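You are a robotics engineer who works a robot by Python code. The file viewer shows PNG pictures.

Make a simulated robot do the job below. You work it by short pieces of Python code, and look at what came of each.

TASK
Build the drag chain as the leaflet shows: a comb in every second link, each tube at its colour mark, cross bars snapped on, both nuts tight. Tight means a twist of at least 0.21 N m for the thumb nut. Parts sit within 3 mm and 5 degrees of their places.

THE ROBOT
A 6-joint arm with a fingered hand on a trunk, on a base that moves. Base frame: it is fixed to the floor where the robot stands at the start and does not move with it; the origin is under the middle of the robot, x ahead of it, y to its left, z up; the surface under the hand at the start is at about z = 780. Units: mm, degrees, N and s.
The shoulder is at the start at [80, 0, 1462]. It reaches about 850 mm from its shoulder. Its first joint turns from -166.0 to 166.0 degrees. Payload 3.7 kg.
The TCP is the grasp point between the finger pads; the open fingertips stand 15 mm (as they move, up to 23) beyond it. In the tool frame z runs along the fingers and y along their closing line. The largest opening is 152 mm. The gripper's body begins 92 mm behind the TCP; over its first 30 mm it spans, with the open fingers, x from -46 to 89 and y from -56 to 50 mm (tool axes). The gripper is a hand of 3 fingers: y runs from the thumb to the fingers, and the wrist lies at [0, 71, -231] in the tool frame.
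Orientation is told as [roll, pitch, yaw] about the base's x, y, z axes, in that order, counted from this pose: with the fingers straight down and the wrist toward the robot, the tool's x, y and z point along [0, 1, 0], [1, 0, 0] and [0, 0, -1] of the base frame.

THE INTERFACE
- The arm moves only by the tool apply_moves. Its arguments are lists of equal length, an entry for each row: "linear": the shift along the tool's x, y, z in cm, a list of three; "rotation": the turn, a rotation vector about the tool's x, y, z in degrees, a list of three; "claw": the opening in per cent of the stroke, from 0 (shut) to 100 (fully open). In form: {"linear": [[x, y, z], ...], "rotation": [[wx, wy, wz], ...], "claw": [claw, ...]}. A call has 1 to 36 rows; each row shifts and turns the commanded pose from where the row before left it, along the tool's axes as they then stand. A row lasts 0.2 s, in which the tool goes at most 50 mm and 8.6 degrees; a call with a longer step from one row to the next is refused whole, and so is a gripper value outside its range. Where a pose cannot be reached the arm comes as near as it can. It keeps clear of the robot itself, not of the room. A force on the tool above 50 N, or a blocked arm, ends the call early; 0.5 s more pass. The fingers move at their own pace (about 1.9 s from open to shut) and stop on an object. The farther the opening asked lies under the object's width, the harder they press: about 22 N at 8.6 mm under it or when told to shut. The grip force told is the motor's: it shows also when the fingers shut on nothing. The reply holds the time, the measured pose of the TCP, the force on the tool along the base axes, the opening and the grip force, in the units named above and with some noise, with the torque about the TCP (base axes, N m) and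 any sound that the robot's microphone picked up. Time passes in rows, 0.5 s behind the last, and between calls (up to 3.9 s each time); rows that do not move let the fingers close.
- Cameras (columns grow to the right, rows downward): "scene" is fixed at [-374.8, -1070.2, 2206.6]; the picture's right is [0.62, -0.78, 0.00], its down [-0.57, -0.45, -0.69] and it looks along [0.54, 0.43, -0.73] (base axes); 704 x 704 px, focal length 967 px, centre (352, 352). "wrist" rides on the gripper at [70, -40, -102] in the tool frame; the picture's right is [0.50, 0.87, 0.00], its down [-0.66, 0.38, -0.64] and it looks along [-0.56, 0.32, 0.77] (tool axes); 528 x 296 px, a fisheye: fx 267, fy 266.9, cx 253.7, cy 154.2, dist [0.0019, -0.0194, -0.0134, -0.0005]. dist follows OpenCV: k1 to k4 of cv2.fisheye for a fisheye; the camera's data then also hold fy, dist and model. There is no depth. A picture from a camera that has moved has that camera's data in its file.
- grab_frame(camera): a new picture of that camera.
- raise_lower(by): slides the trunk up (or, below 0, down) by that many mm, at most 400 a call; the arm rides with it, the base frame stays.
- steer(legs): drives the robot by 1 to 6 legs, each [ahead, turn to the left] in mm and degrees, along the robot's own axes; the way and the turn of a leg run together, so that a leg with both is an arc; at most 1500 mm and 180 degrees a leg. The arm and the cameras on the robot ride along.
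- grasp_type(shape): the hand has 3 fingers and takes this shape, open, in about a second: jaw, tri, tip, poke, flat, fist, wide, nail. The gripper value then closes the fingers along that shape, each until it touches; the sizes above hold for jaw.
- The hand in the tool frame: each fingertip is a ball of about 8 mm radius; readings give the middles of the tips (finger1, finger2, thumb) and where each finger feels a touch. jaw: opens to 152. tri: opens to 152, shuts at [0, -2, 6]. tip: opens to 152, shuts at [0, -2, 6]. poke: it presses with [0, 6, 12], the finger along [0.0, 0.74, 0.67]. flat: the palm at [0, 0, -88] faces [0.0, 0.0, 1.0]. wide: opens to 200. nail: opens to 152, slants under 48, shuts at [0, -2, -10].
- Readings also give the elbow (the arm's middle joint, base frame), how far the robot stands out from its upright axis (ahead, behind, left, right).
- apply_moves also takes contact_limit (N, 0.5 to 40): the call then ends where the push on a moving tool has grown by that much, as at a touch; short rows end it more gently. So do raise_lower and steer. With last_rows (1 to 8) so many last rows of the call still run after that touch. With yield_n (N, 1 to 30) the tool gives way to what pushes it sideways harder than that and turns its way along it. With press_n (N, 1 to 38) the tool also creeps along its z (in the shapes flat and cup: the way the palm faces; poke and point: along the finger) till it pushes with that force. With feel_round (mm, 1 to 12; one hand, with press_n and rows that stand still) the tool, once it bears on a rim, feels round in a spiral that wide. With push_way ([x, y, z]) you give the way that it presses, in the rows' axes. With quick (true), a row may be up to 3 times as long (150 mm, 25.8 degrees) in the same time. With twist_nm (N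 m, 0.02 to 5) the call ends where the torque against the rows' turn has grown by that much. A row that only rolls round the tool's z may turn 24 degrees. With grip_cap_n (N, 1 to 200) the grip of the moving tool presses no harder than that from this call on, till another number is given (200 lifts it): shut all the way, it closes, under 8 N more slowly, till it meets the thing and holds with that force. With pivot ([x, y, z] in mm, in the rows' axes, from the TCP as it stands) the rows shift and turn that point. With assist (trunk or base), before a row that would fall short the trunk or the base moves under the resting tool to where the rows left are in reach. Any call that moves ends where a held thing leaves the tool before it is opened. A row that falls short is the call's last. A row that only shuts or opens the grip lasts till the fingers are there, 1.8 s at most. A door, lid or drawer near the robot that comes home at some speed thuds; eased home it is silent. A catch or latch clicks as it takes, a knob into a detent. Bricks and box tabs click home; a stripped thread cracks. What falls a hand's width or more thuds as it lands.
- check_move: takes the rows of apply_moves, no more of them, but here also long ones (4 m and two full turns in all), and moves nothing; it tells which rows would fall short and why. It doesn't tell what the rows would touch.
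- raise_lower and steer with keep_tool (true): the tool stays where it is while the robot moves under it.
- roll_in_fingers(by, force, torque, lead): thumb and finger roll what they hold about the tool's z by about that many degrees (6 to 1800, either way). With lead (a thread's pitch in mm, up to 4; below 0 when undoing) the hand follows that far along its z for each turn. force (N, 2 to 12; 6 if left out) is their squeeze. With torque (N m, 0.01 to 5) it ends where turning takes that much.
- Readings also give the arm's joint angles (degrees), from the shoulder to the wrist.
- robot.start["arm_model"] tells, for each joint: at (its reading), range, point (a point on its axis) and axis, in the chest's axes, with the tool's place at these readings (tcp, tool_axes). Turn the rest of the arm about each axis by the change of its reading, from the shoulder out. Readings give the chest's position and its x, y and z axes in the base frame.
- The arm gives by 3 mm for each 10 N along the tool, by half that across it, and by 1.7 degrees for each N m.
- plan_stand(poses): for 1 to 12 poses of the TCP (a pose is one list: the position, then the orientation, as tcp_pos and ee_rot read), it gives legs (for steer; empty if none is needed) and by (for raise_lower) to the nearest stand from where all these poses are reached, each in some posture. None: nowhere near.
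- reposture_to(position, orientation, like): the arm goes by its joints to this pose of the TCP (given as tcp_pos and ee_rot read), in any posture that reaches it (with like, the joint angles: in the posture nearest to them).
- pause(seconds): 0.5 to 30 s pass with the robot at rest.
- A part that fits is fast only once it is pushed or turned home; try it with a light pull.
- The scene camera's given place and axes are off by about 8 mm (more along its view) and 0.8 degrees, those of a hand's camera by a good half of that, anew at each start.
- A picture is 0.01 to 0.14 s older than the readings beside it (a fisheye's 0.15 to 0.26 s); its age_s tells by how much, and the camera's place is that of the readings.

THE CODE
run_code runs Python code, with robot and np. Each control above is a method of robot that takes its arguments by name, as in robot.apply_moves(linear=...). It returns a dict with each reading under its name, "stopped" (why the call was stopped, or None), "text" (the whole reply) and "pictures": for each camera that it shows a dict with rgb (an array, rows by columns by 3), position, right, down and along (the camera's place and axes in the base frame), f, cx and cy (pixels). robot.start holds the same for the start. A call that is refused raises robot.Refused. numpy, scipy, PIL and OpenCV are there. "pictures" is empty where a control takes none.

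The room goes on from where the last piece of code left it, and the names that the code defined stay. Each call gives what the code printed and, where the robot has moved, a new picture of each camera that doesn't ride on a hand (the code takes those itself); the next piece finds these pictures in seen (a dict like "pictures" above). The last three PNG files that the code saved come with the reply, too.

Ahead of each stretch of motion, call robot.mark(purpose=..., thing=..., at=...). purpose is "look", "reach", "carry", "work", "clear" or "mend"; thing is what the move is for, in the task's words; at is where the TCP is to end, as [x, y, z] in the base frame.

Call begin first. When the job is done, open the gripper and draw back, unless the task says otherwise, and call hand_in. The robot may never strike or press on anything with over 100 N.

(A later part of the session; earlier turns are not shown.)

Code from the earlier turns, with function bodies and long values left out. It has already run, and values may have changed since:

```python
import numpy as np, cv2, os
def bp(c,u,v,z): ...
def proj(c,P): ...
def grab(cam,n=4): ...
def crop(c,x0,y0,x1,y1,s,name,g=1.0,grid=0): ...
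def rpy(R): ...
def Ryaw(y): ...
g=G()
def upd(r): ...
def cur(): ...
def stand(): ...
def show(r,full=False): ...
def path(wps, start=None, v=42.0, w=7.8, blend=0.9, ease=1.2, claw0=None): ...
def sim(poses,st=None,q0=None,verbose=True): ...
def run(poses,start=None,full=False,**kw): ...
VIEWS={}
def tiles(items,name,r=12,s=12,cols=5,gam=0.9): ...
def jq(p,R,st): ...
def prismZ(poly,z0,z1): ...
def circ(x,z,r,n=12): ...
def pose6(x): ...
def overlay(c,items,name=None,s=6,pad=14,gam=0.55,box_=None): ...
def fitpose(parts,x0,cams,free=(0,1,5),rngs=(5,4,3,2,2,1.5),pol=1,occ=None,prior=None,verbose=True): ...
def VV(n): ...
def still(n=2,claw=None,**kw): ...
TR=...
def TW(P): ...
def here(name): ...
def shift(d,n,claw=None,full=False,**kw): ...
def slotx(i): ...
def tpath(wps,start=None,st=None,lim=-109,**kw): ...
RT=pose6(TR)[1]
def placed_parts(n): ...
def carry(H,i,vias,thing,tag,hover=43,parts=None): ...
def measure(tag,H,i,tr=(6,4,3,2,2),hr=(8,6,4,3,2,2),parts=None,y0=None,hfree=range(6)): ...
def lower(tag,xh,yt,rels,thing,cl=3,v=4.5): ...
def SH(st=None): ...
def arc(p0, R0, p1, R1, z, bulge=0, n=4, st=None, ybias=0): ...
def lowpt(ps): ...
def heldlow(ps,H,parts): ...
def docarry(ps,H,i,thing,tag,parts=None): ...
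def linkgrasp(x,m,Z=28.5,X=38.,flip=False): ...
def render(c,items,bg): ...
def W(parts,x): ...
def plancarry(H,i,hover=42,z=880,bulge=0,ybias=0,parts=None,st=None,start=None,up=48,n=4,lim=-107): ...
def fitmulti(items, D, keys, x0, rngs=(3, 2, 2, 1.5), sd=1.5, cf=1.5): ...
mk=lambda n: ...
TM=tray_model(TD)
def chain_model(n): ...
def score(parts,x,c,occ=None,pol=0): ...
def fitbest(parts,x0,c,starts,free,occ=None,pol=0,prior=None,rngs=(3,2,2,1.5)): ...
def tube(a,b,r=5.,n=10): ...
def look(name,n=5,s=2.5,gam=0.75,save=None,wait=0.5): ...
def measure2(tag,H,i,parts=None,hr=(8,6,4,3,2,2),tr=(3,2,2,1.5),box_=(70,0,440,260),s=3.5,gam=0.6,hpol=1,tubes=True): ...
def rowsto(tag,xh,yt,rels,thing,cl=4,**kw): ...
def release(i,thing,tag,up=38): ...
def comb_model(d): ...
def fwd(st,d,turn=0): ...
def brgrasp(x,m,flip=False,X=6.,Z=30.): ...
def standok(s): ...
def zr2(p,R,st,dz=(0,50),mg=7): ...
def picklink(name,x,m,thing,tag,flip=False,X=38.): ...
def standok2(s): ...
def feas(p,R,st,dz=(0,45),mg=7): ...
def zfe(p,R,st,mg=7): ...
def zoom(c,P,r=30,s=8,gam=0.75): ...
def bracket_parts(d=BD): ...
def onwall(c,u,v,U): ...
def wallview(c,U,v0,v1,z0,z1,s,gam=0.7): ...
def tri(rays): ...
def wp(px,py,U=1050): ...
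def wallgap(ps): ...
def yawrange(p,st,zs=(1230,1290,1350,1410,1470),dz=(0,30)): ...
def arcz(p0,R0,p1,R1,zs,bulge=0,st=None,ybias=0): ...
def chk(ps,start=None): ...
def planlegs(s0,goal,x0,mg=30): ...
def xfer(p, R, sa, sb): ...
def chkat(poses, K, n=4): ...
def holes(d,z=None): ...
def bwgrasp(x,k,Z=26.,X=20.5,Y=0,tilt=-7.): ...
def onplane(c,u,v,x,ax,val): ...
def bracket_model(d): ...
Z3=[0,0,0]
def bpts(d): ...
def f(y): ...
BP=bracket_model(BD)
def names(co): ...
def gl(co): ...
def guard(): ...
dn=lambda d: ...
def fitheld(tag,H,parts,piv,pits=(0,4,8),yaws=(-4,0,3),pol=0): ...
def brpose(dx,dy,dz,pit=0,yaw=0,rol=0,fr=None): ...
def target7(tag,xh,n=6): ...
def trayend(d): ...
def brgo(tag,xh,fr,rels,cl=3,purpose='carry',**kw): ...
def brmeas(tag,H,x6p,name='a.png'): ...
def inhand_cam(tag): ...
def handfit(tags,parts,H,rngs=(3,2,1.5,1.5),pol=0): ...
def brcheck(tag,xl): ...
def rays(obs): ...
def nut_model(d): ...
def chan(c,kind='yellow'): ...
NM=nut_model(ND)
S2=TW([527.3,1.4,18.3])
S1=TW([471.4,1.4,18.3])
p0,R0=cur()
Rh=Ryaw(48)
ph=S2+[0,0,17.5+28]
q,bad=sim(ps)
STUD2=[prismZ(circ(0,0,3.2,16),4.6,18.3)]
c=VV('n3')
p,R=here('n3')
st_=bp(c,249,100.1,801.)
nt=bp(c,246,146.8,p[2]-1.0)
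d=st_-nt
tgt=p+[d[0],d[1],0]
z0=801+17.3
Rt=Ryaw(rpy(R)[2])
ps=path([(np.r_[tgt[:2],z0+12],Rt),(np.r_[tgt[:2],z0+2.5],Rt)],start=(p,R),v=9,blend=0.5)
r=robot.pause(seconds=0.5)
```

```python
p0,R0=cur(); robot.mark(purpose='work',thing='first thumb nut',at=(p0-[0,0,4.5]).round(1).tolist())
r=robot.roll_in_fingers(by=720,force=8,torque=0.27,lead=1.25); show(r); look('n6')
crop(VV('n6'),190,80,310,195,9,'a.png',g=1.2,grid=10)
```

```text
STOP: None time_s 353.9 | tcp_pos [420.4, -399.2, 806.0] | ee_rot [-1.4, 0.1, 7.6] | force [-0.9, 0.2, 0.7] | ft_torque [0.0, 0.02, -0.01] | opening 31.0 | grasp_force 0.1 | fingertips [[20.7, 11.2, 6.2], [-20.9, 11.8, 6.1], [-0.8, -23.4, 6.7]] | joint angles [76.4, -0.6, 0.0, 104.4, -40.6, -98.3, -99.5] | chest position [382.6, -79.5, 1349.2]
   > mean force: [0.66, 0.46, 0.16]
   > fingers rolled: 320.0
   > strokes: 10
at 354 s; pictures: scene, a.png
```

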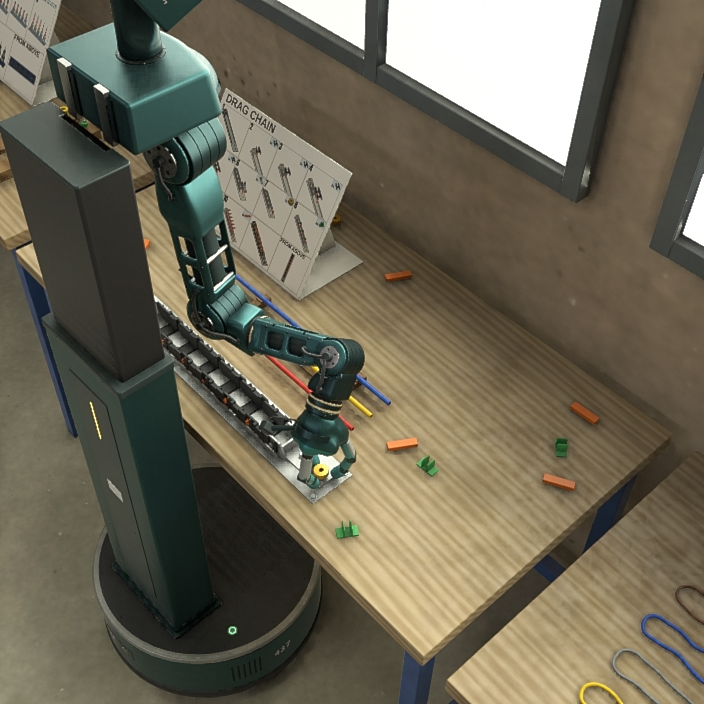

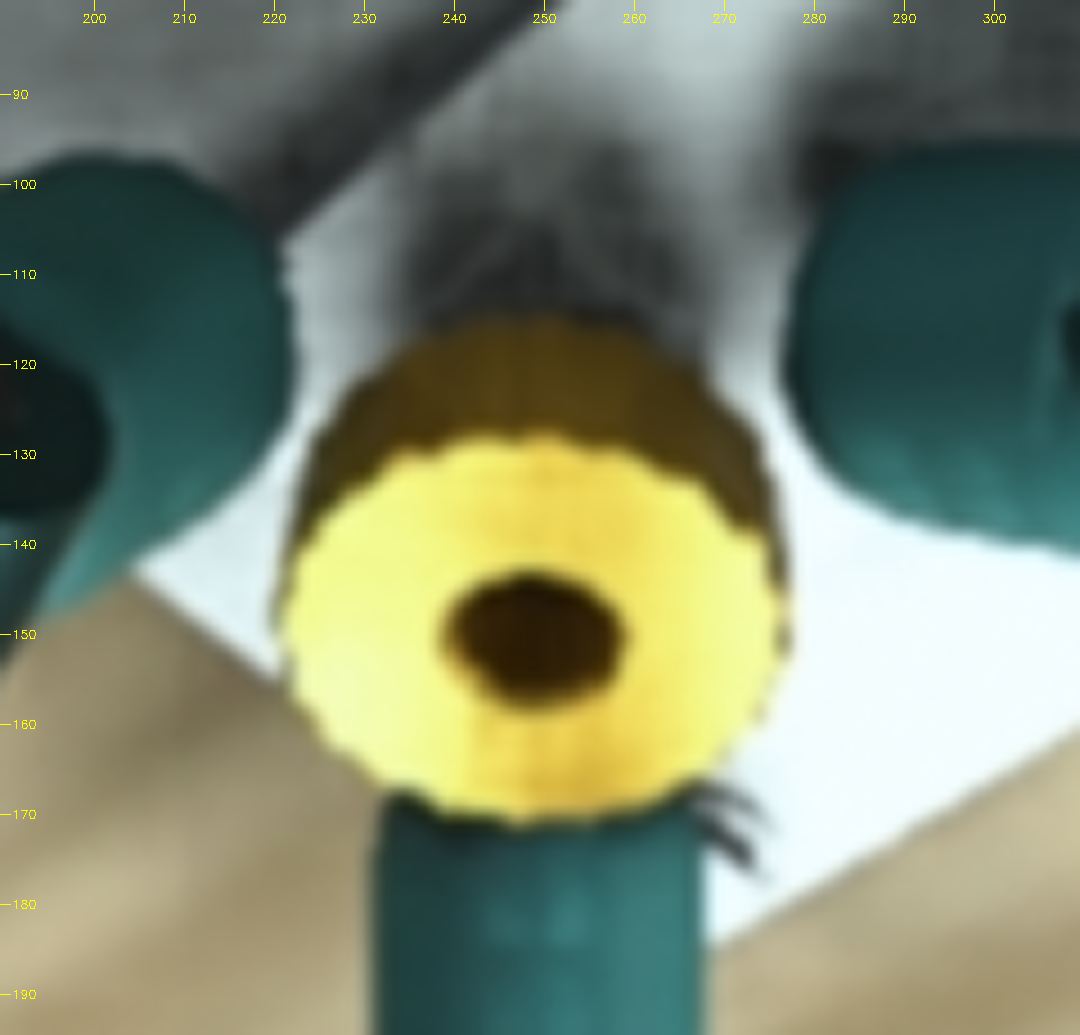

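```python
print(r['text'][-400:])
VIEWS['Sn6']=grab('scene',8)
tiles([(VV('Sn5'),320.5,469.5,'before'),(VV('Sn6'),320.5,469.5,'after')],'a.png',r=12,s=24,cols=2,gam=1.2)
for z in (20,22,24,26): print(z,np.ravel(proj(VV('Sn6'),TW([527.3,1.4,z]))).round(2))
p0,R0=cur(); st=stand()
for zc in (1350,1420,1478):
    print(zc,[(y,int(feas(p0,Ryaw(y),st[:3]+(zc,),dz=(0,)))) for y in range(-70,90,10)])
```

```text
1.8, 6.1], [-0.8, -23.4, 6.7]]
joint angles: [76.4, -0.6, 0.0, 104.4, -40.6, -98.3, -99.5]
elbow: [467.0, -124.6, 1007.8]
trunk travel left (down, up): [-710.0, 130.0]
robot x, y, heading: [384.6, -80.8, -7.9]
stands out: [268.0, 268.0, 304.0, 363.0]
chest position: [382.6, -79.5, 1349.2]
chest axes: [[0.9905, -0.1372, 0.0], [0.1372, 0.9905, 0.0], [0.0, 0.0, 1.0]]
fingers rolled: 320.0
strokes: 10
20 [320.9 470.6]
22 [320.8 469.9]
24 [320.8 469.3]
26 [320.8 468.6]
1350 [(-70, -20), (-60, -17), (-50, -14), (-40, -10), (-30, -5), (-20, 0), (-10, 5), (0, 11), (10, 17), (20, 23), (30, 29), (40, 35), (50, 33), (60, 21), (70, 8), (80, -4)]
1420 [(-70, -5), (-60, -3), (-50, 0), (-40, 3), (-30, 7), (-20, 12), (-10, 17), (0, 23), (10, 29), (20, 35), (30, 42), (40, 48), (50, 41), (60, 27), (70, 12), (80, -3)]
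1478 [(-70, 9), (-60, 11), (-50, 13), (-40, 16), (-30, 19), (-20, 23), (-10, 28), (0, 33), (10, 39), (20, 45), (30, 52), (40, 59), (50, 49), (60, 35), (70, 17), (80, -2)]
at 354 s; pictures: a.png
```

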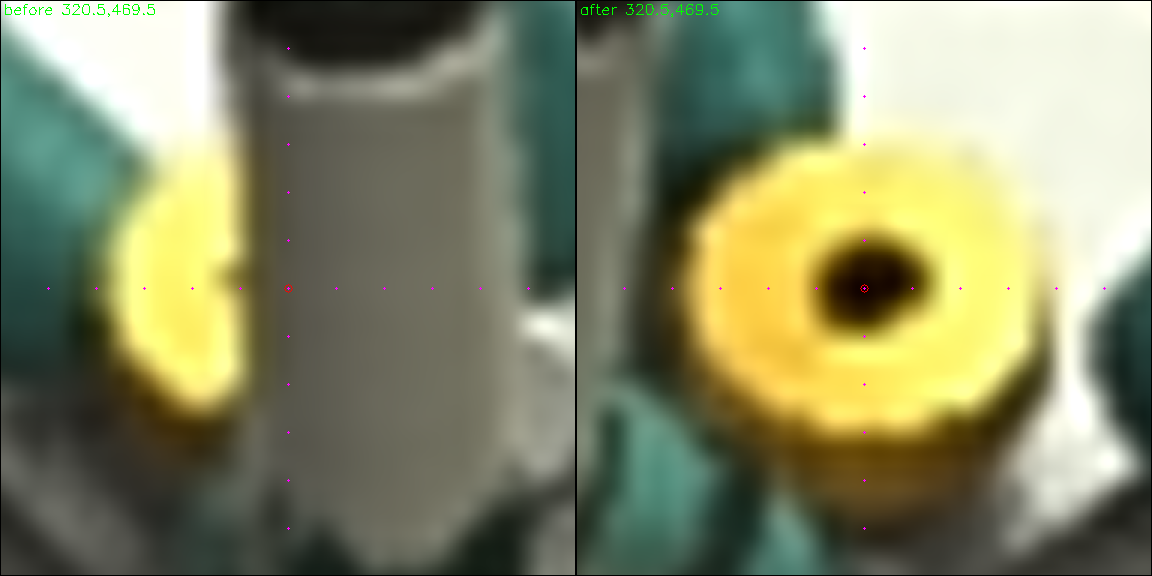

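```python
st2=st[:3]+(1478.,)
for z in (806,803):
    p=np.r_[422.3,-398.5,z]; print([(y,jq(p,Ryaw(y),st2)[1]) for y in range(70,-280,-15)])
print([(y,jq(p,Ryaw(y),st2)[0]) for y in range(70,-280,-40)])
p=np.r_[S1[:2],804]; print([(y,jq(p,Ryaw(y),st2)[1]) for y in range(70,-280,-15)])
```

```text
[(70, 18), (55, 43), (40, 59), (25, 48), (10, 39), (-5, 30), (-20, 23), (-35, 17), (-50, 13), (-65, 10), (-80, 8), (-95, 8), (-110, 8), (-125, 9), (-140, 12), (-155, 16), (-170, 21), (-185, 28), (-200, 36), (-215, 45), (-230, 56), (-245, 49), (-260, 26), (-275, -3)]
[(70, 18), (55, 43), (40, 59), (25, 49), (10, 39), (-5, 31), (-20, 24), (-35, 18), (-50, 14), (-65, 11), (-80, 9), (-95, 9), (-110, 9), (-125, 10), (-140, 13), (-155, 16), (-170, 22), (-185, 28), (-200, 37), (-215, 46), (-230, 56), (-245, 50), (-260, 27), (-275, -2)]
[(70, [86, -6, 81, -17, -38, -153]), (30, [78, -1, 75, -41, -62, -100]), (-10, [77, 8, 65, -38, -86, -67]), (-50, [81, 17, 52, -24, -101, -37]), (-90, [88, 21, 45, -4, -106, -6]), (-130, [95, 19, 48, 17, -104, 25]), (-170, [101, 11, 60, 34, -93, 56]), (-210, [102, 2, 72, 42, -72, 87]), (-250, [97, -5, 80, 31, -45, 129])]
[(70, 21), (55, 47), (40, 54), (25, 46), (10, 36), (-5, 27), (-20, 20), (-35, 13), (-50, 8), (-65, 5), (-80, 3), (-95, 2), (-110, 2), (-125, 4), (-140, 7), (-155, 12), (-170, 18), (-185, 25), (-200, 34), (-215, 44), (-230, 54), (-245, 52), (-260, 29), (-275, -3)]
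at 354 s; pictures: none, as the robot has not moved
```

```python
c=VV('n6'); p,R=here('n6'); nt=bp(c,248.9,150.9,807.3); print('nut',nt,'tcp',p)
robot.mark(purpose='work',thing='first thumb nut',at=[round(nt[0],1),round(nt[1],1),804.])
ps=path([(np.r_[nt[:2],p[2]+5],Ryaw(30),25),(np.r_[nt[:2],p[2]+5],Ryaw(66),25)],start=(p,R),w=8.3); q,bad=sim(ps); assert not bad
run(ps,start=(p,R)); r=show(robot.raise_lower(by=128.,keep_tool=True)); look('n7')
def nutpx(tag):
    c=VV(tag); I=c['rgb'].astype(float); Y=I[...,1]; sub=cv2.GaussianBlur(Y,(0,0),0.6)
    yel=((I[...,0]+I[...,1])/2-I[...,2]>25)&(I[...,0]>I[...,1]*0.9)&(I[...,1]>0.55*np.percentile(I[110:190,215:285,1],90)); yel[:70]=0; yel[200:]=0; yel[:,:200]=0; yel[:,300:]=0
    from scipy.ndimage import binary_fill_holes,label
    br=(sub>0.5*np.percentile(sub[yel],60)); fill=binary_fill_holes(br); hole=fill&~br; lab,n=label(hole)
    best=max(((yel[cv2.dilate((lab==k).astype(np.uint8),np.ones((5,5),np.uint8))>0].sum(),k) for k in range(1,n+1) if 60<(lab==k).sum()<500))[1]
    v,u=np.nonzero(lab==best); return u.mean(),v.mean(),len(u)
print(nutpx('n6'),nutpx('n3'),nutpx('n7')); crop(VV('n7'),190,80,310,195,8,'a.png',g=1.2,grid=10)
c=VV('n7'); p,R=here('n7'); nt=bp(c,*nutpx('n7')[:2],807.3); print('nut',nt,'tcp',p)
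```

```text
nut [ 422.  -397.9  807.3] tcp [ 421.7 -398.1  805.3]
rows 9 margin 14 maxdq 9 leaflet 296 armlow 938 end [85.0, -9.0, 114.0, -15.0, -68.0, -158.0]  
STOP: None time_s 356.5 | tcp_pos [420.5, -398.5, 811.5] | ee_rot [0.1, -0.1, 65.8] | force [0.5, -0.1, -0.4] | ft_torque [0.03, -0.02, -0.04] | opening 36.5 | grasp_force 0.1 | fingertips [[22.7, 13.6, 6.4], [-22.8, 13.1, 5.9], [0.1, -27.0, 6.1]] | joint angles [84.7, -8.9, 0.0, 114.1, -14.8, -68.0, -157.5] | chest position [382.6, -79.6, 1349.2]
   > joints allow a turn about the tool's z of: [80.0, -10.0]
STOP: None time_s 359.1 | tcp_pos [420.5, -398.3, 811.3] | ee_rot [0.1, -0.1, 65.6] | force [-0.1, -0.1, -0.1] | ft_torque [-0.01, -0.02, 0.0] | opening 36.5 | grasp_force 0.1 | fingertips [[22.7, 13.6, 6.4], [-22.8, 13.1, 5.9], [0.1, -27.0, 6.1]] | joint angles [84.8, -6.5, 0.0, 83.5, -21.2, -41.1, -146.7] | chest position [382.3, -79.3, 1477.8]
(np.float64(249.22527472527472), np.float64(150.42857142857142), 182) (np.float64(246.13114754098362), np.float64(146.69945355191257), 183) (np.float64(247.83684210526314), np.float64(143.71052631578948), 190)
nut [ 421.7 -396.2  807.3] tcp [ 421.3 -395.9  811.2]
at 360 s; pictures: scene, a.png
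```

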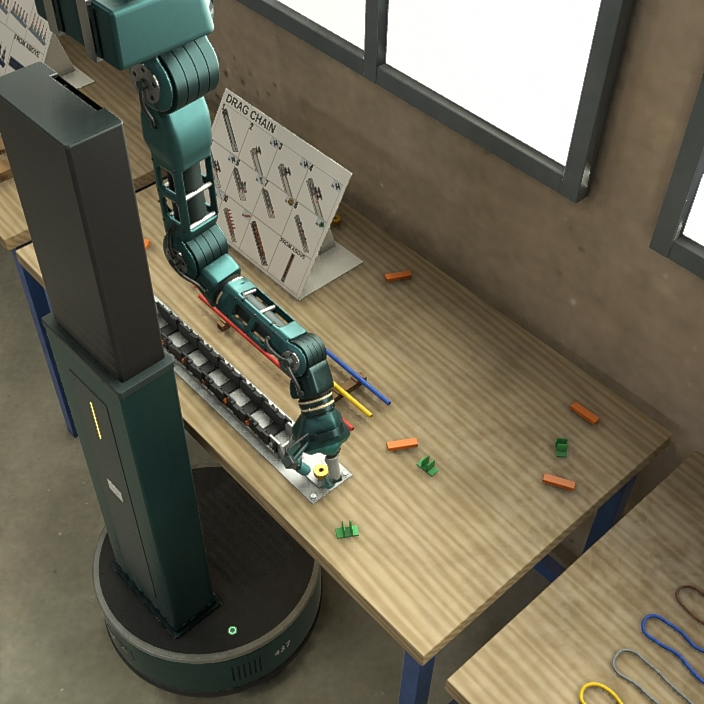

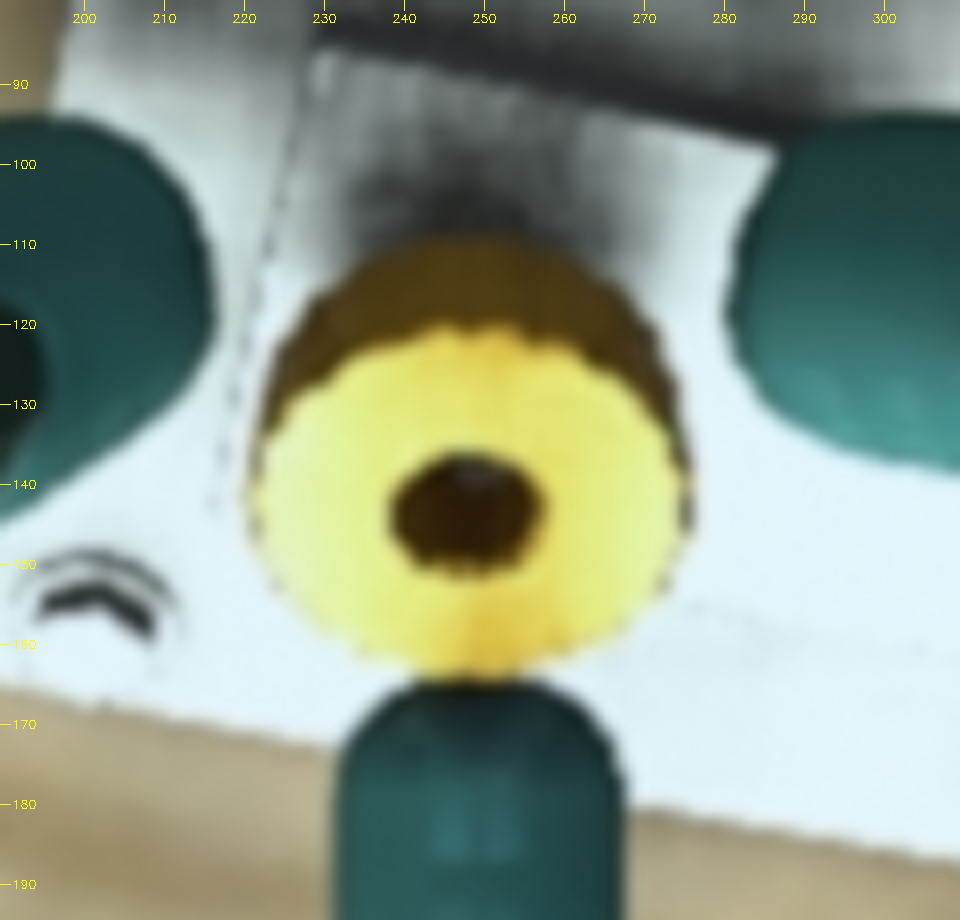

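```python
def prof(total,w):
    n=int(np.ceil(abs(total)/w))+1; a=np.ones(n); a[0]=a[-1]=0.5; return a/a.sum()*total
def stroke(deg,w=12.,tw=0.12,cap=6.,lead=1.25,pre=None):
    pre=pre if pre is not None else [0,0,0]
    if g.claw>12:
        lin=([list(pre)] if np.abs(pre).max()>0 else []); cl=[g.claw]*len(lin)+[11]; lin=lin+[Z3]
        upd(robot.apply_moves(linear=lin,rotation=[Z3]*len(lin),claw=cl,grip_cap_n=cap)); g.claw=11
    y0=g.last['ee_rot'][2]; a=prof(deg,w)
    r=robot.apply_moves(linear=[[0,0,lead*x/3600] for x in a],rotation=[[0,0,float(x)] for x in a],claw=[11]*len(a),twist_nm=tw,grip_cap_n=cap); show(r); return r
def unwind(deg,w=18.,claw=24):
    a=prof(-deg,w); g.claw=claw
    return show(robot.apply_moves(linear=[Z3]*(len(a)+1),rotation=[Z3]+[[0,0,float(x)] for x in a],claw=[claw]*(len(a)+1)))
d=R.T@(np.r_[nt[:2],809.8]-p)/10
r=stroke(320,pre=d.tolist()); look('n8',wait=0); print(nutpx('n8')); crop(VV('n8'),190,80,310,195,8,'a.png',g=1.2,grid=10)
```

```text
STOP: None time_s 367.4 | tcp_pos [421.2, -396.7, 811.0] | ee_rot [-0.5, 0.0, 105.6] | force [-5.0, 0.8, 1.2] | ft_torque [0.03, 0.01, 0.03] | opening 24.7 | grasp_force 5.7 | fingertips [[16.8, 10.0, 6.0], [-15.3, 9.3, 6.4], [-0.1, -19.9, 5.7]] | joint angles [96.3, -5.9, 0.0, 82.7, 27.6, -44.4, 136.0] | chest position [382.3, -79.2, 1478.0]
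   > touch: [[13.3, 6.4, 6.3], [-12.5, 5.2, 5.9], [0.5, -13.1, 6.4]]
   > joints allow a turn about the tool's z of: [20.0, -330.0]
(np.float64(248.52564102564102), np.float64(143.3846153846154), 156)
at 367 s; pictures: scene, a.png
```

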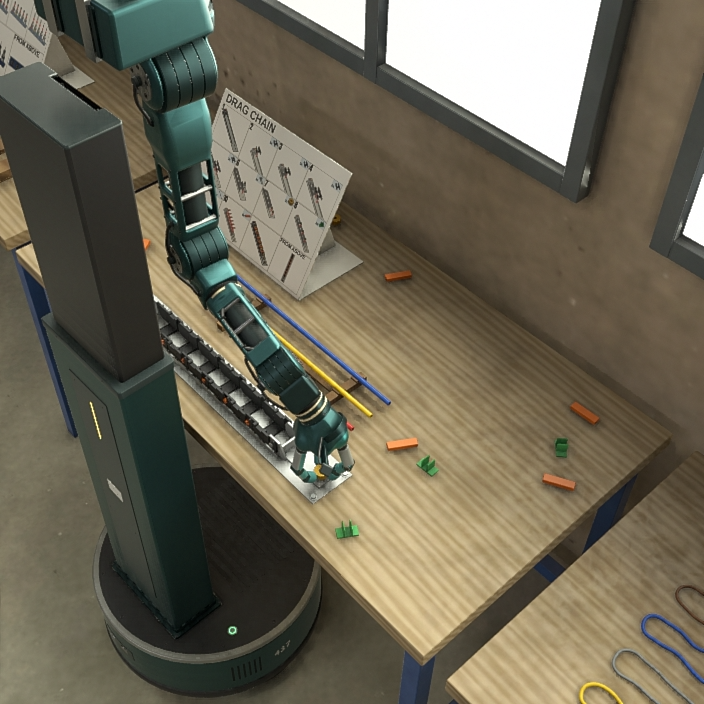

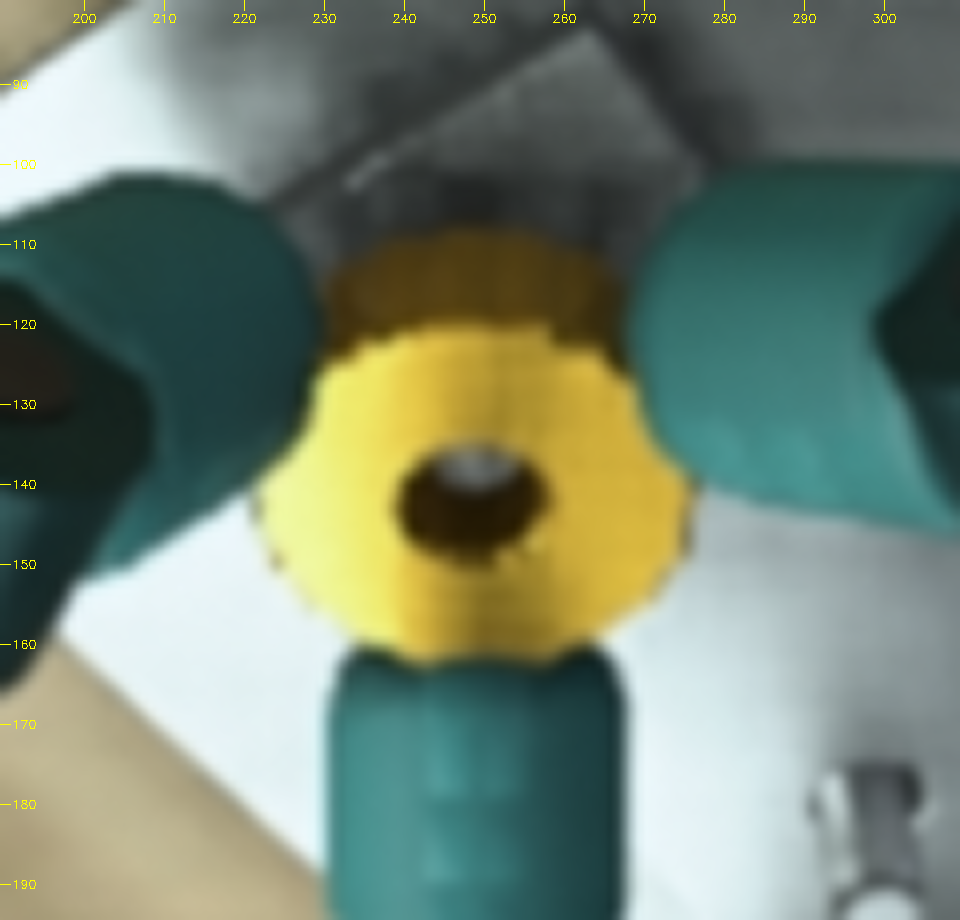

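```python
def nutrim(tag):
    # centre of the bright top face from its left and right rims and its near edge
    c=chan(VV(tag)); p,R=here(tag); x=fitpose(NM,np.r_[p-[0,0,12.5],0,0,0],[c],free=(0,1),rngs=(6,4,3,2,2),pol=-1,verbose=False)
    return np.ravel(proj(c,x[:3]+[0,0,10]))
def runstrokes(n,deg=320):
    for i in range(n):
        unwind(deg); look('nx',wait=0); u,v=nutrim('nx'); dz=float(np.clip((146.3-v)*0.8,-2,4)); print('nut px',round(u,1),round(v,1),'dz',round(dz,1))
        r=stroke(deg,pre=[0,0,dz/10] if abs(dz)>0.7 else None)
        if r['stopped']: break
    look('nx2',wait=0); crop(VV('nx2'),190,80,310,195,8,'a.png',g=1.2,grid=10); return r
print(nutrim('n7'),nutrim('n8'),nutrim('n6'))
r=runstrokes(2)
```

```text
[248.8 144.8] [247.  143.3] [248.6 150.8]
STOP: None time_s 373.8 | tcp_pos [423.1, -395.9, 808.5] | ee_rot [-0.2, -0.2, 65.9] | force [0.5, -0.6, -0.3] | ft_torque [0.0, 0.02, 0.01] | opening 36.3 | grasp_force 0.1 | fingertips [[22.0, 13.7, 5.5], [-22.1, 13.3, 6.3], [-0.5, -26.0, 5.8]] | joint angles [85.0, -6.5, 0.0, 82.9, -20.5, -40.4, -147.3] | chest position [383.1, -79.5, 1479.0]
   > joints allow a turn about the tool's z of: [340.0, -10.0]
nut px 247.4 144.6 dz 1.3
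STOP: None time_s 381.9 | tcp_pos [421.3, -396.5, 808.6] | ee_rot [-0.8, 0.0, 105.7] | force [-4.2, 0.7, -0.2] | ft_torque [-0.01, 0.04, 0.01] | opening 23.7 | grasp_force 6.4 | fingertips [[17.0, 10.0, 6.1], [-16.1, 10.2, 5.6], [-1.1, -19.8, 6.1]] | joint angles [96.4, -5.6, 0.0, 81.9, 28.2, -44.2, 135.4] | chest position [381.1, -78.8, 1478.5]
   > touch: [[13.1, 6.6, 5.7], [-12.0, 6.0, 5.2], [0.0, -13.3, 5.6]]
   > joints allow a turn about the tool's z of: [20.0, -330.0]
STOP: None time_s 387.6 | tcp_pos [422.3, -398.7, 809.4] | ee_rot [0.0, 0.1, 65.9] | force [0.5, -0.2, 0.1] | ft_torque [-0.03, 0.02, 0.0] | opening 35.5 | grasp_force 0.0 | fingertips [[22.8, 12.6, 6.6], [-22.2, 13.1, 5.7], [0.3, -25.9, 6.1]] | joint angles [84.5, -6.5, 0.0, 83.0, -21.6, -40.5, -146.4] | chest position [381.3, -79.4, 1478.1]
   > joints allow a turn about the tool's z of: [340.0, -10.0]
nut px 251.3 142.5 dz 3.0
STOP: None time_s 395.3 | tcp_pos [423.1, -397.6, 805.8] | ee_rot [-0.6, 0.1, 105.7] | force [-2.9, -0.5, 0.8] | ft_torque [-0.01, 0.03, 0.05] | opening 23.2 | grasp_force 5.8 | fingertips [[17.3, 9.6, 6.4], [-16.6, 9.9, 6.1], [-0.4, -18.6, 6.6]] | joint angles [96.4, -5.6, 0.0, 81.2, 28.5, -43.3, 135.0] | chest position [381.9, -79.4, 1477.8]
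   > touch: [[13.3, 5.5, 5.8], [-12.0, 6.3, 5.0], [-0.8, -13.8, 6.0]]
   > joints allow a turn about the tool's z of: [20.0, -330.0]
at 395 s; pictures: scene, a.png
```

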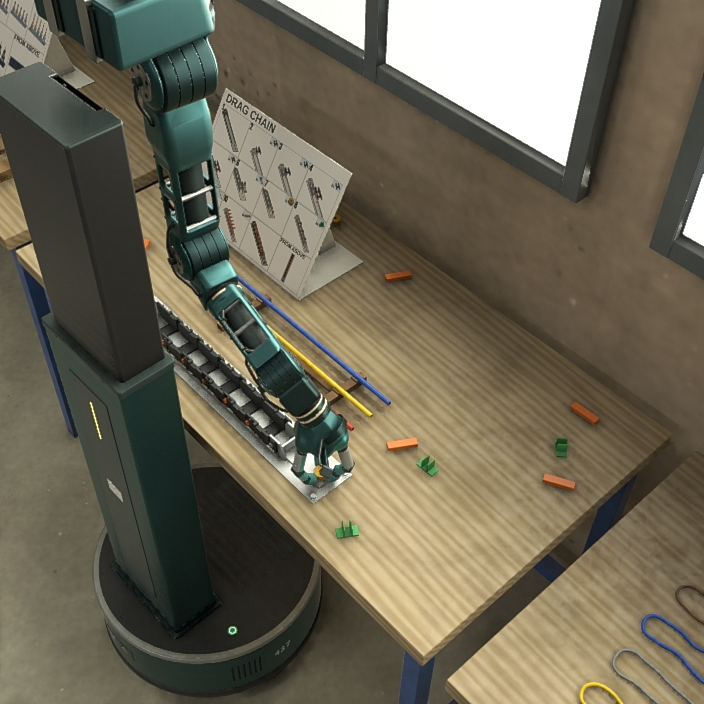

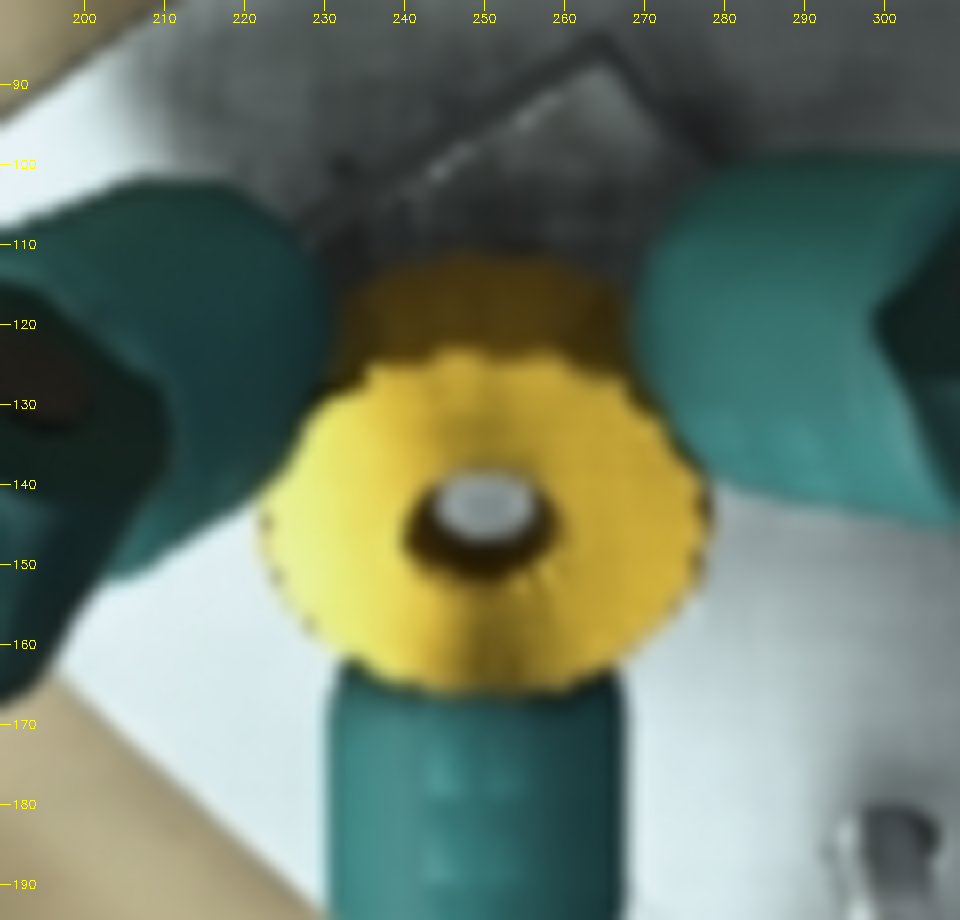

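```python
def runstrokes(n,deg=320,zmin=803.8):
    for i in range(n):
        unwind(deg); look('nx',wait=0); u,v=nutrim('nx'); z=np.mean([cur()[0][2],here('nx')[0][2]]); dz=float(np.clip(min((145.5-v)*0.8,z-zmin-1),-2,4)); print('nut px',round(u,1),round(v,1),'dz',round(dz,1))
        r=stroke(deg,pre=[0,0,dz/10] if abs(dz)>0.7 else None)
        if r['stopped']: break
    look('nx2',wait=0); crop(VV('nx2'),190,80,310,195,8,'a.png',g=1.2,grid=10); return r
r=runstrokes(1)
```

```text
STOP: None time_s 400.6 | tcp_pos [422.6, -398.3, 806.3] | ee_rot [-0.1, 0.0, 66.3] | force [0.4, -0.4, 0.3] | ft_torque [-0.01, 0.02, -0.03] | opening 38.1 | grasp_force 0.2 | fingertips [[22.6, 13.9, 5.8], [-23.0, 12.7, 6.1], [-0.1, -26.9, 5.9]] | joint angles [84.7, -6.2, 0.0, 82.0, -21.2, -39.7, -146.9] | chest position [383.3, -80.3, 1477.1]
   > joints allow a turn about the tool's z of: [340.0, -10.0]
nut px 249.8 145.4 dz 0.1
STOP: stopped in row 28: the torque grew by the amount asked; the commanded pose is now the measured one time_s 408.8 | tcp_pos [422.2, -398.5, 805.9] | ee_rot [-0.2, 0.0, 111.4] | force [0.6, 0.6, 0.8] | ft_torque [-0.01, -0.02, 0.07] | opening 23.9 | grasp_force 6.0 | fingertips [[18.2, 10.3, 5.9], [-15.6, 8.4, 5.7], [-0.2, -17.9, 6.3]] | joint angles [97.3, -4.8, 0.0, 80.5, 32.2, -46.5, 127.1] | chest position [383.4, -80.1, 1477.1]
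   > touch: [[11.4, 7.1, 5.5], [-10.7, 6.4, 5.2], [1.2, -11.5, 6.0]]
   > joints allow a turn about the tool's z of: [20.0, -320.0]
   > stopped in row 28: the torque grew by the amount asked; the commanded pose is now the measured one
at 409 s; pictures: scene, a.png
```

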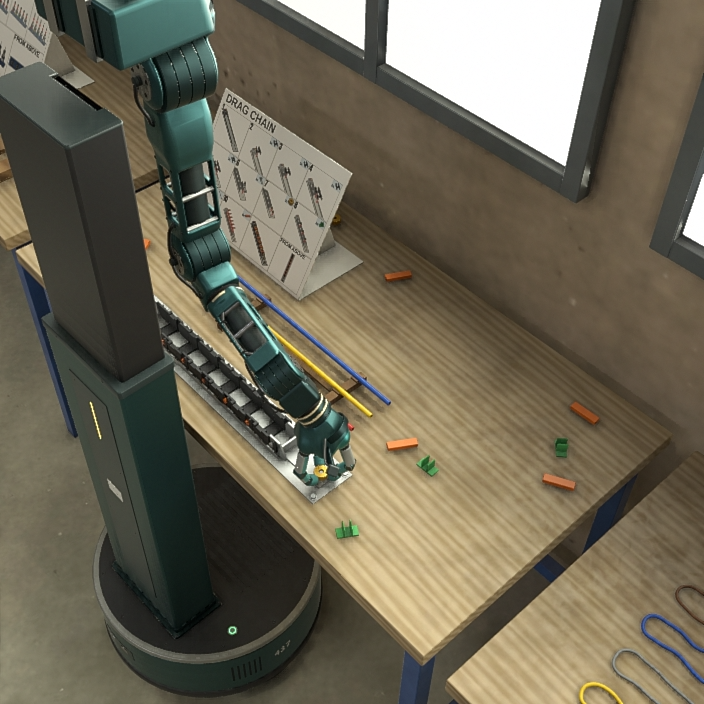

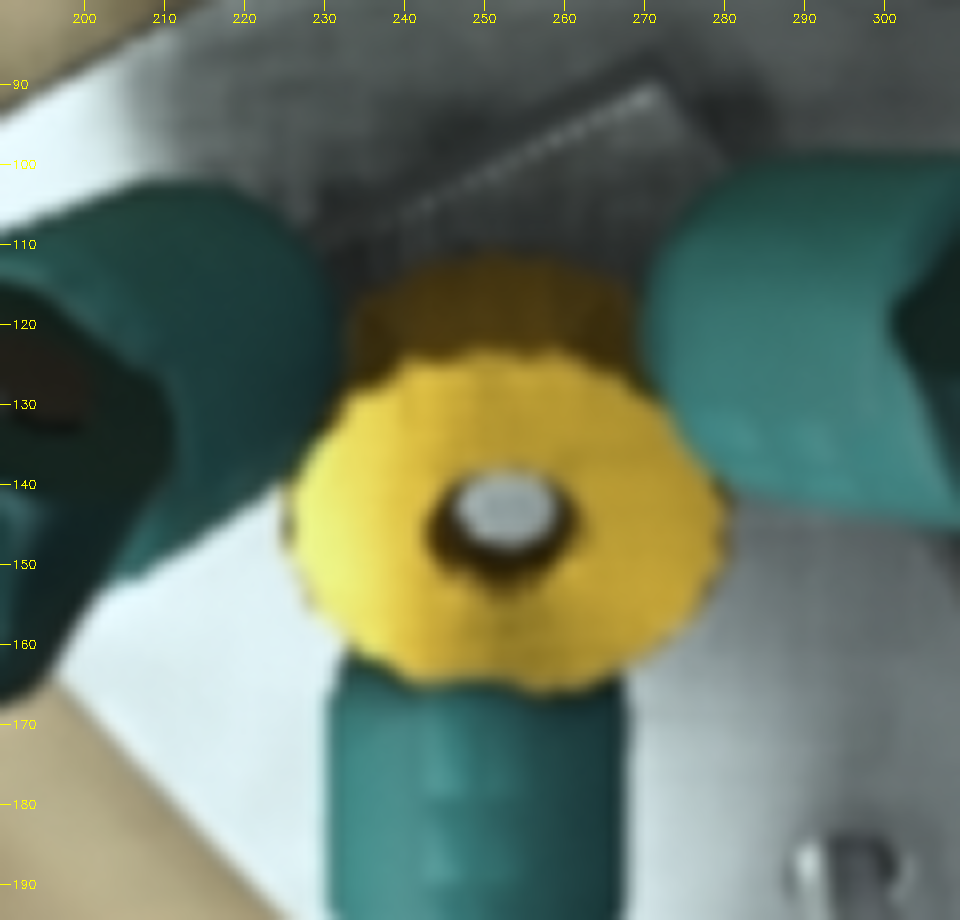

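```python
unwind(100,w=16); look('n9',wait=0); u,v=nutrim('n9'); print(u,v)
p,R=here('n9'); nt=bp(VV('n9'),u,v,802.8); d=R.T@(np.r_[nt[:2],804.6]-p); print('correct',d)
upd(robot.apply_moves(linear=[(d/10).tolist(),Z3,Z3],rotation=[Z3]*3,claw=[24,8,8],grip_cap_n=200.)); g.claw=8; show(g.last)
def torq(n=4):
    T=[];F=[]
    for i in range(n):
        r=robot.grab_frame(camera='scene'); T.append(r['ft_torque'] if 'ft_torque' in r else [np.nan]*3); F.append(r.get('force',[np.nan]*3))
    return np.round(np.mean(T,0),3),np.round(np.mean(F,0),1)
print(torq())
r=robot.apply_moves(linear=[Z3]*30,rotation=[[0,0,3.]]*30,claw=[8]*30,twist_nm=0.26); show(r); print(torq(8))
```

```text
STOP: None time_s 411.8 | tcp_pos [422.2, -398.1, 805.8] | ee_rot [0.4, 0.5, -148.5] | force [-0.3, -0.2, -0.6] | ft_torque [0.02, 0.03, -0.01] | opening 36.9 | grasp_force 0.1 | fingertips [[23.2, 13.3, 5.3], [-22.2, 13.6, 5.7], [-0.4, -26.6, 5.9]] | joint angles [98.6, 15.6, 0.0, 54.3, 26.5, -100.9, 39.7] | chest position [383.3, -80.8, 1477.1]
   > joints allow a turn about the tool's z of: [120.0, -220.0]
247.89484432682966 149.4838439807928
correct [-3.   1.4  1.1]
STOP: None time_s 413.4 | tcp_pos [419.7, -396.5, 802.2] | ee_rot [0.1, 0.5, -148.7] | force [0.3, 0.1, -4.4] | ft_torque [-0.02, 0.0, 0.01] | opening 27.2 | grasp_force 22.1 | fingertips [[16.3, 9.8, 4.9], [-14.9, 8.5, 3.9], [0.1, -17.7, 3.8]] | joint angles [99.1, 15.5, 0.0, 53.9, 26.3, -100.6, 39.3] | chest position [383.5, -80.8, 1476.9]
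   > mean force: [0.13, 0.24, -0.39]
   > touch: [[12.3, 7.4, 5.6], [-9.4, 7.8, 3.8], [0.9, -13.1, 3.0]]
   > joints allow a turn about the tool's z of: [120.0, -220.0]
(array([nan, nan, nan]), array([nan, nan, nan]))
STOP: stopped in row 7: the torque grew by the amount asked; the commanded pose is now the measured one time_s 416.2 | tcp_pos [420.2, -396.4, 801.8] | ee_rot [-0.2, 0.9, -164.6] | force [0.9, 1.2, 0.8] | ft_torque [-0.07, 0.02, 0.16] | opening 26.9 | grasp_force 21.2 | fingertips [[16.3, 9.8, 4.9], [-14.9, 8.5, 3.9], [0.0, -19.1, 3.9]] | joint angles [101.1, 12.8, 0.0, 57.7, 32.7, -95.6, 51.5] | chest position [383.2, -80.0, 1477.2]
   > touch: [[12.2, 7.2, 4.3], [-9.3, 6.8, 3.4], [1.7, -13.6, 4.3]]
   > joints allow a turn about the tool's z of: [110.0, -240.0]
   > stopped in row 7: the torque grew by the amount asked; the commanded pose is now the measured one
(array([nan, nan, nan]), array([nan, nan, nan]))
at 416 s; pictures: scene
```

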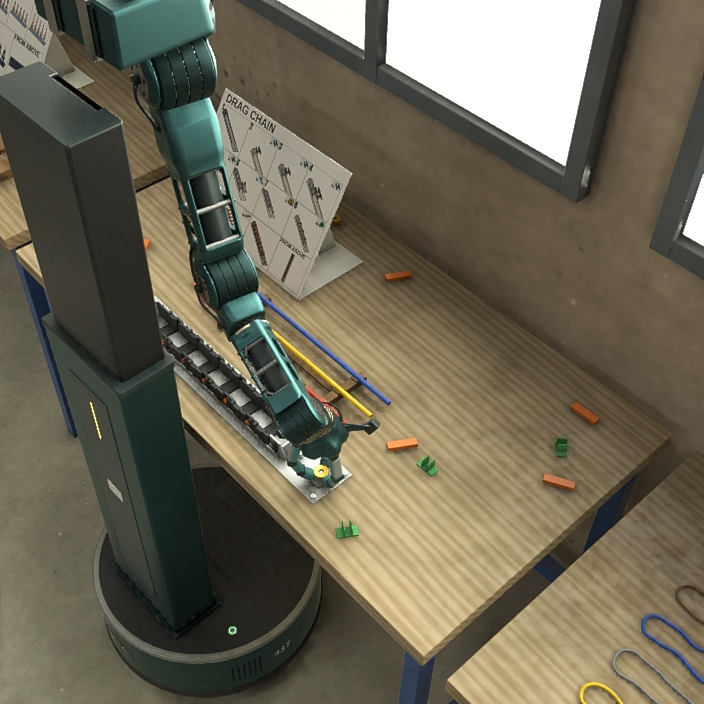

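```python
r=robot.apply_moves(linear=[Z3]*4,rotation=[[0,0,2.],[0,0,2.],Z3,Z3],claw=[8]*4); show(r); print([l for l in r['text'].split('\n') if 'torque' in l or 'sound' in l]); look('n10',wait=0)
crop(VV('n10'),190,80,310,195,8,'a.png',g=1.2,grid=10)
```

```text
STOP: None time_s 417.5 | tcp_pos [420.9, -395.5, 802.6] | ee_rot [0.0, 0.6, -168.3] | force [1.6, -0.9, 0.4] | ft_torque [-0.05, -0.02, 0.33] | opening 26.4 | grasp_force 21.7 | fingertips [[16.3, 9.8, 4.9], [-14.7, 8.0, 4.5], [0.0, -19.1, 3.9]] | joint angles [101.6, 11.7, 0.0, 59.5, 34.0, -94.3, 54.3] | chest position [382.4, -80.3, 1477.8]
   > mean force: [2.12, -1.11, -0.2]
   > touch: [[12.4, 7.9, 5.3], [-9.4, 7.8, 4.2], [2.0, -13.9, 4.4]]
   > joints allow a turn about the tool's z of: [100.0, -240.0]
['ft_torque: [-0.05, -0.02, 0.33]']
at 418 s; pictures: scene, a.png
```

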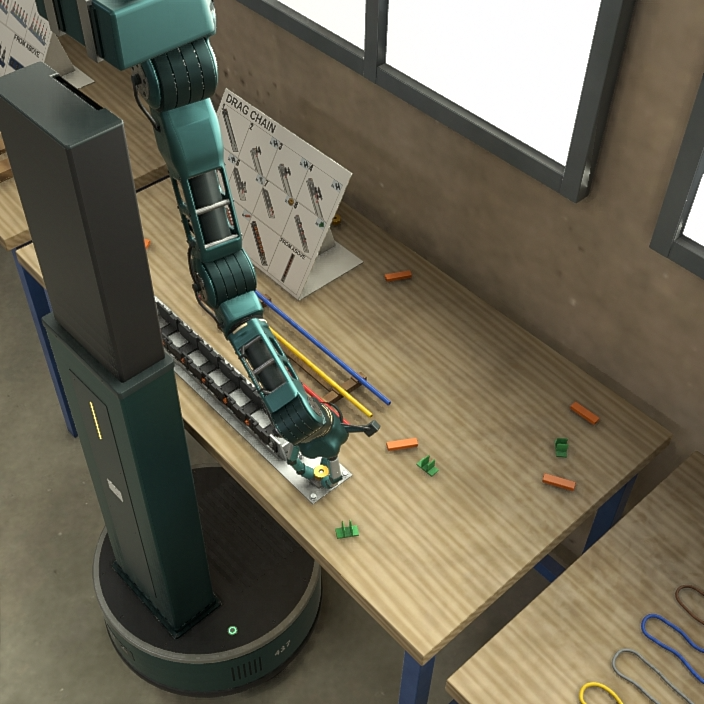

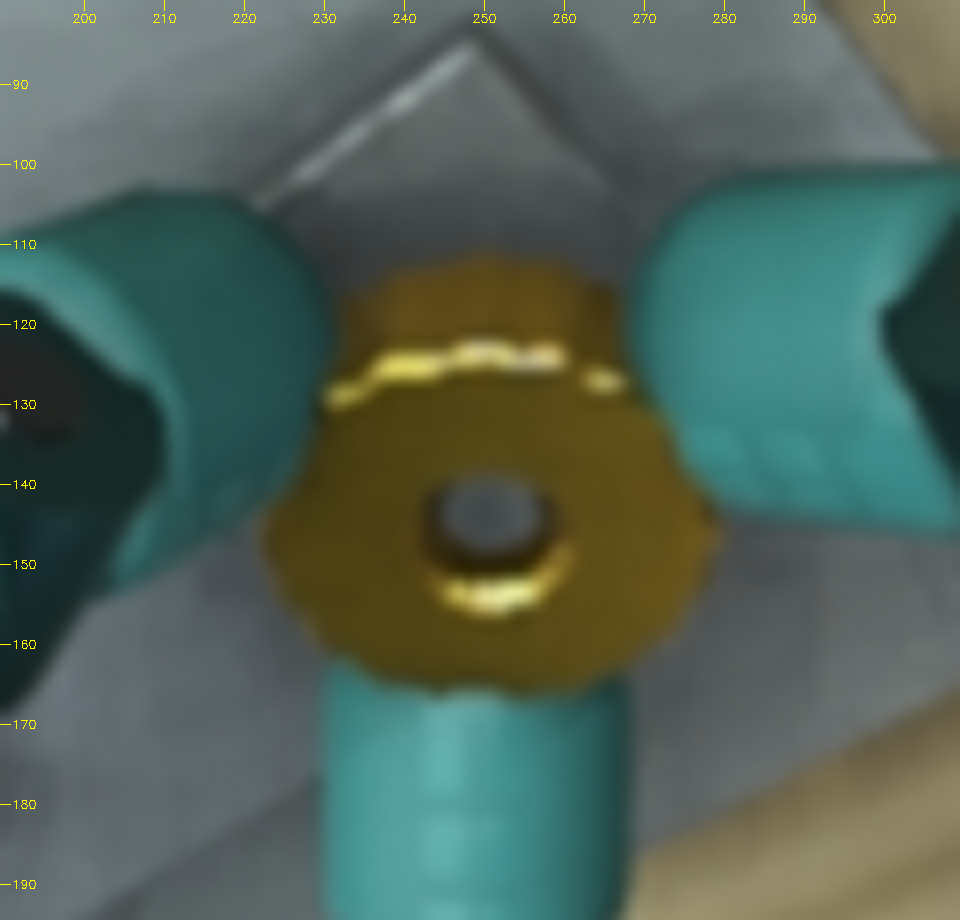

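```python
p0,R0=cur(); robot.mark(purpose='clear',thing='first thumb nut',at=(p0+[0,0,45]).round(1).tolist())
show(still(1,25)); p0,R0=cur(); run(path([(p0+[0,0,48],R0,22)],v=20)); look('n11',wait=0)
tiles([(VV('p5a'),195,150,'claw0'),(VV('n4'),170,135,'nut'),(VV('r5'),160,130,'claw23'),(VV('n1'),150,130,'claw30'),(VV('b1'),110,125,'b1'),(VV('start'),75,110,'open')],'a.png',r=60,s=4,cols=3,gam=0.7)
crop(VV('n11'),150,40,350,200,6,'b.png',g=0.8,grid=10)
```

```text
STOP: None time_s 419.7 | tcp_pos [420.9, -396.3, 804.2] | ee_rot [0.0, 0.7, -168.9] | force [-0.6, -1.6, 3.8] | ft_torque [0.05, 0.08, 0.0] | opening 38.4 | grasp_force 0.0 | fingertips [[22.4, 13.3, 6.0], [-22.2, 13.2, 5.4], [0.1, -27.0, 6.3]] | joint angles [101.7, 11.7, 0.0, 59.4, 34.1, -94.1, 54.7] | chest position [382.3, -79.6, 1477.5]
   > mean force: [0.48, -0.4, 0.38]
   > touch: [-, [-22.4, 10.7, 14.4], -]
   > joints allow a turn about the tool's z of: [100.0, -240.0]
STOP: None time_s 420.8 | tcp_pos [419.6, -396.4, 850.2] | ee_rot [0.0, 0.7, -168.9] | force [0.0, -0.2, 0.4] | ft_torque [0.0, -0.02, 0.02] | opening 31.5 | grasp_force 0.1 | fingertips [[21.1, 12.1, 6.1], [-20.8, 12.1, 6.2], [-0.3, -24.9, 7.6]] | joint angles [101.8, 8.3, 0.0, 74.9, 35.3, -104.1, 61.6] | chest position [382.6, -79.9, 1477.4]
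   > joints allow a turn about the tool's z of: [100.0, -30.0]
at 421 s; pictures: scene, a.png, b.png
```

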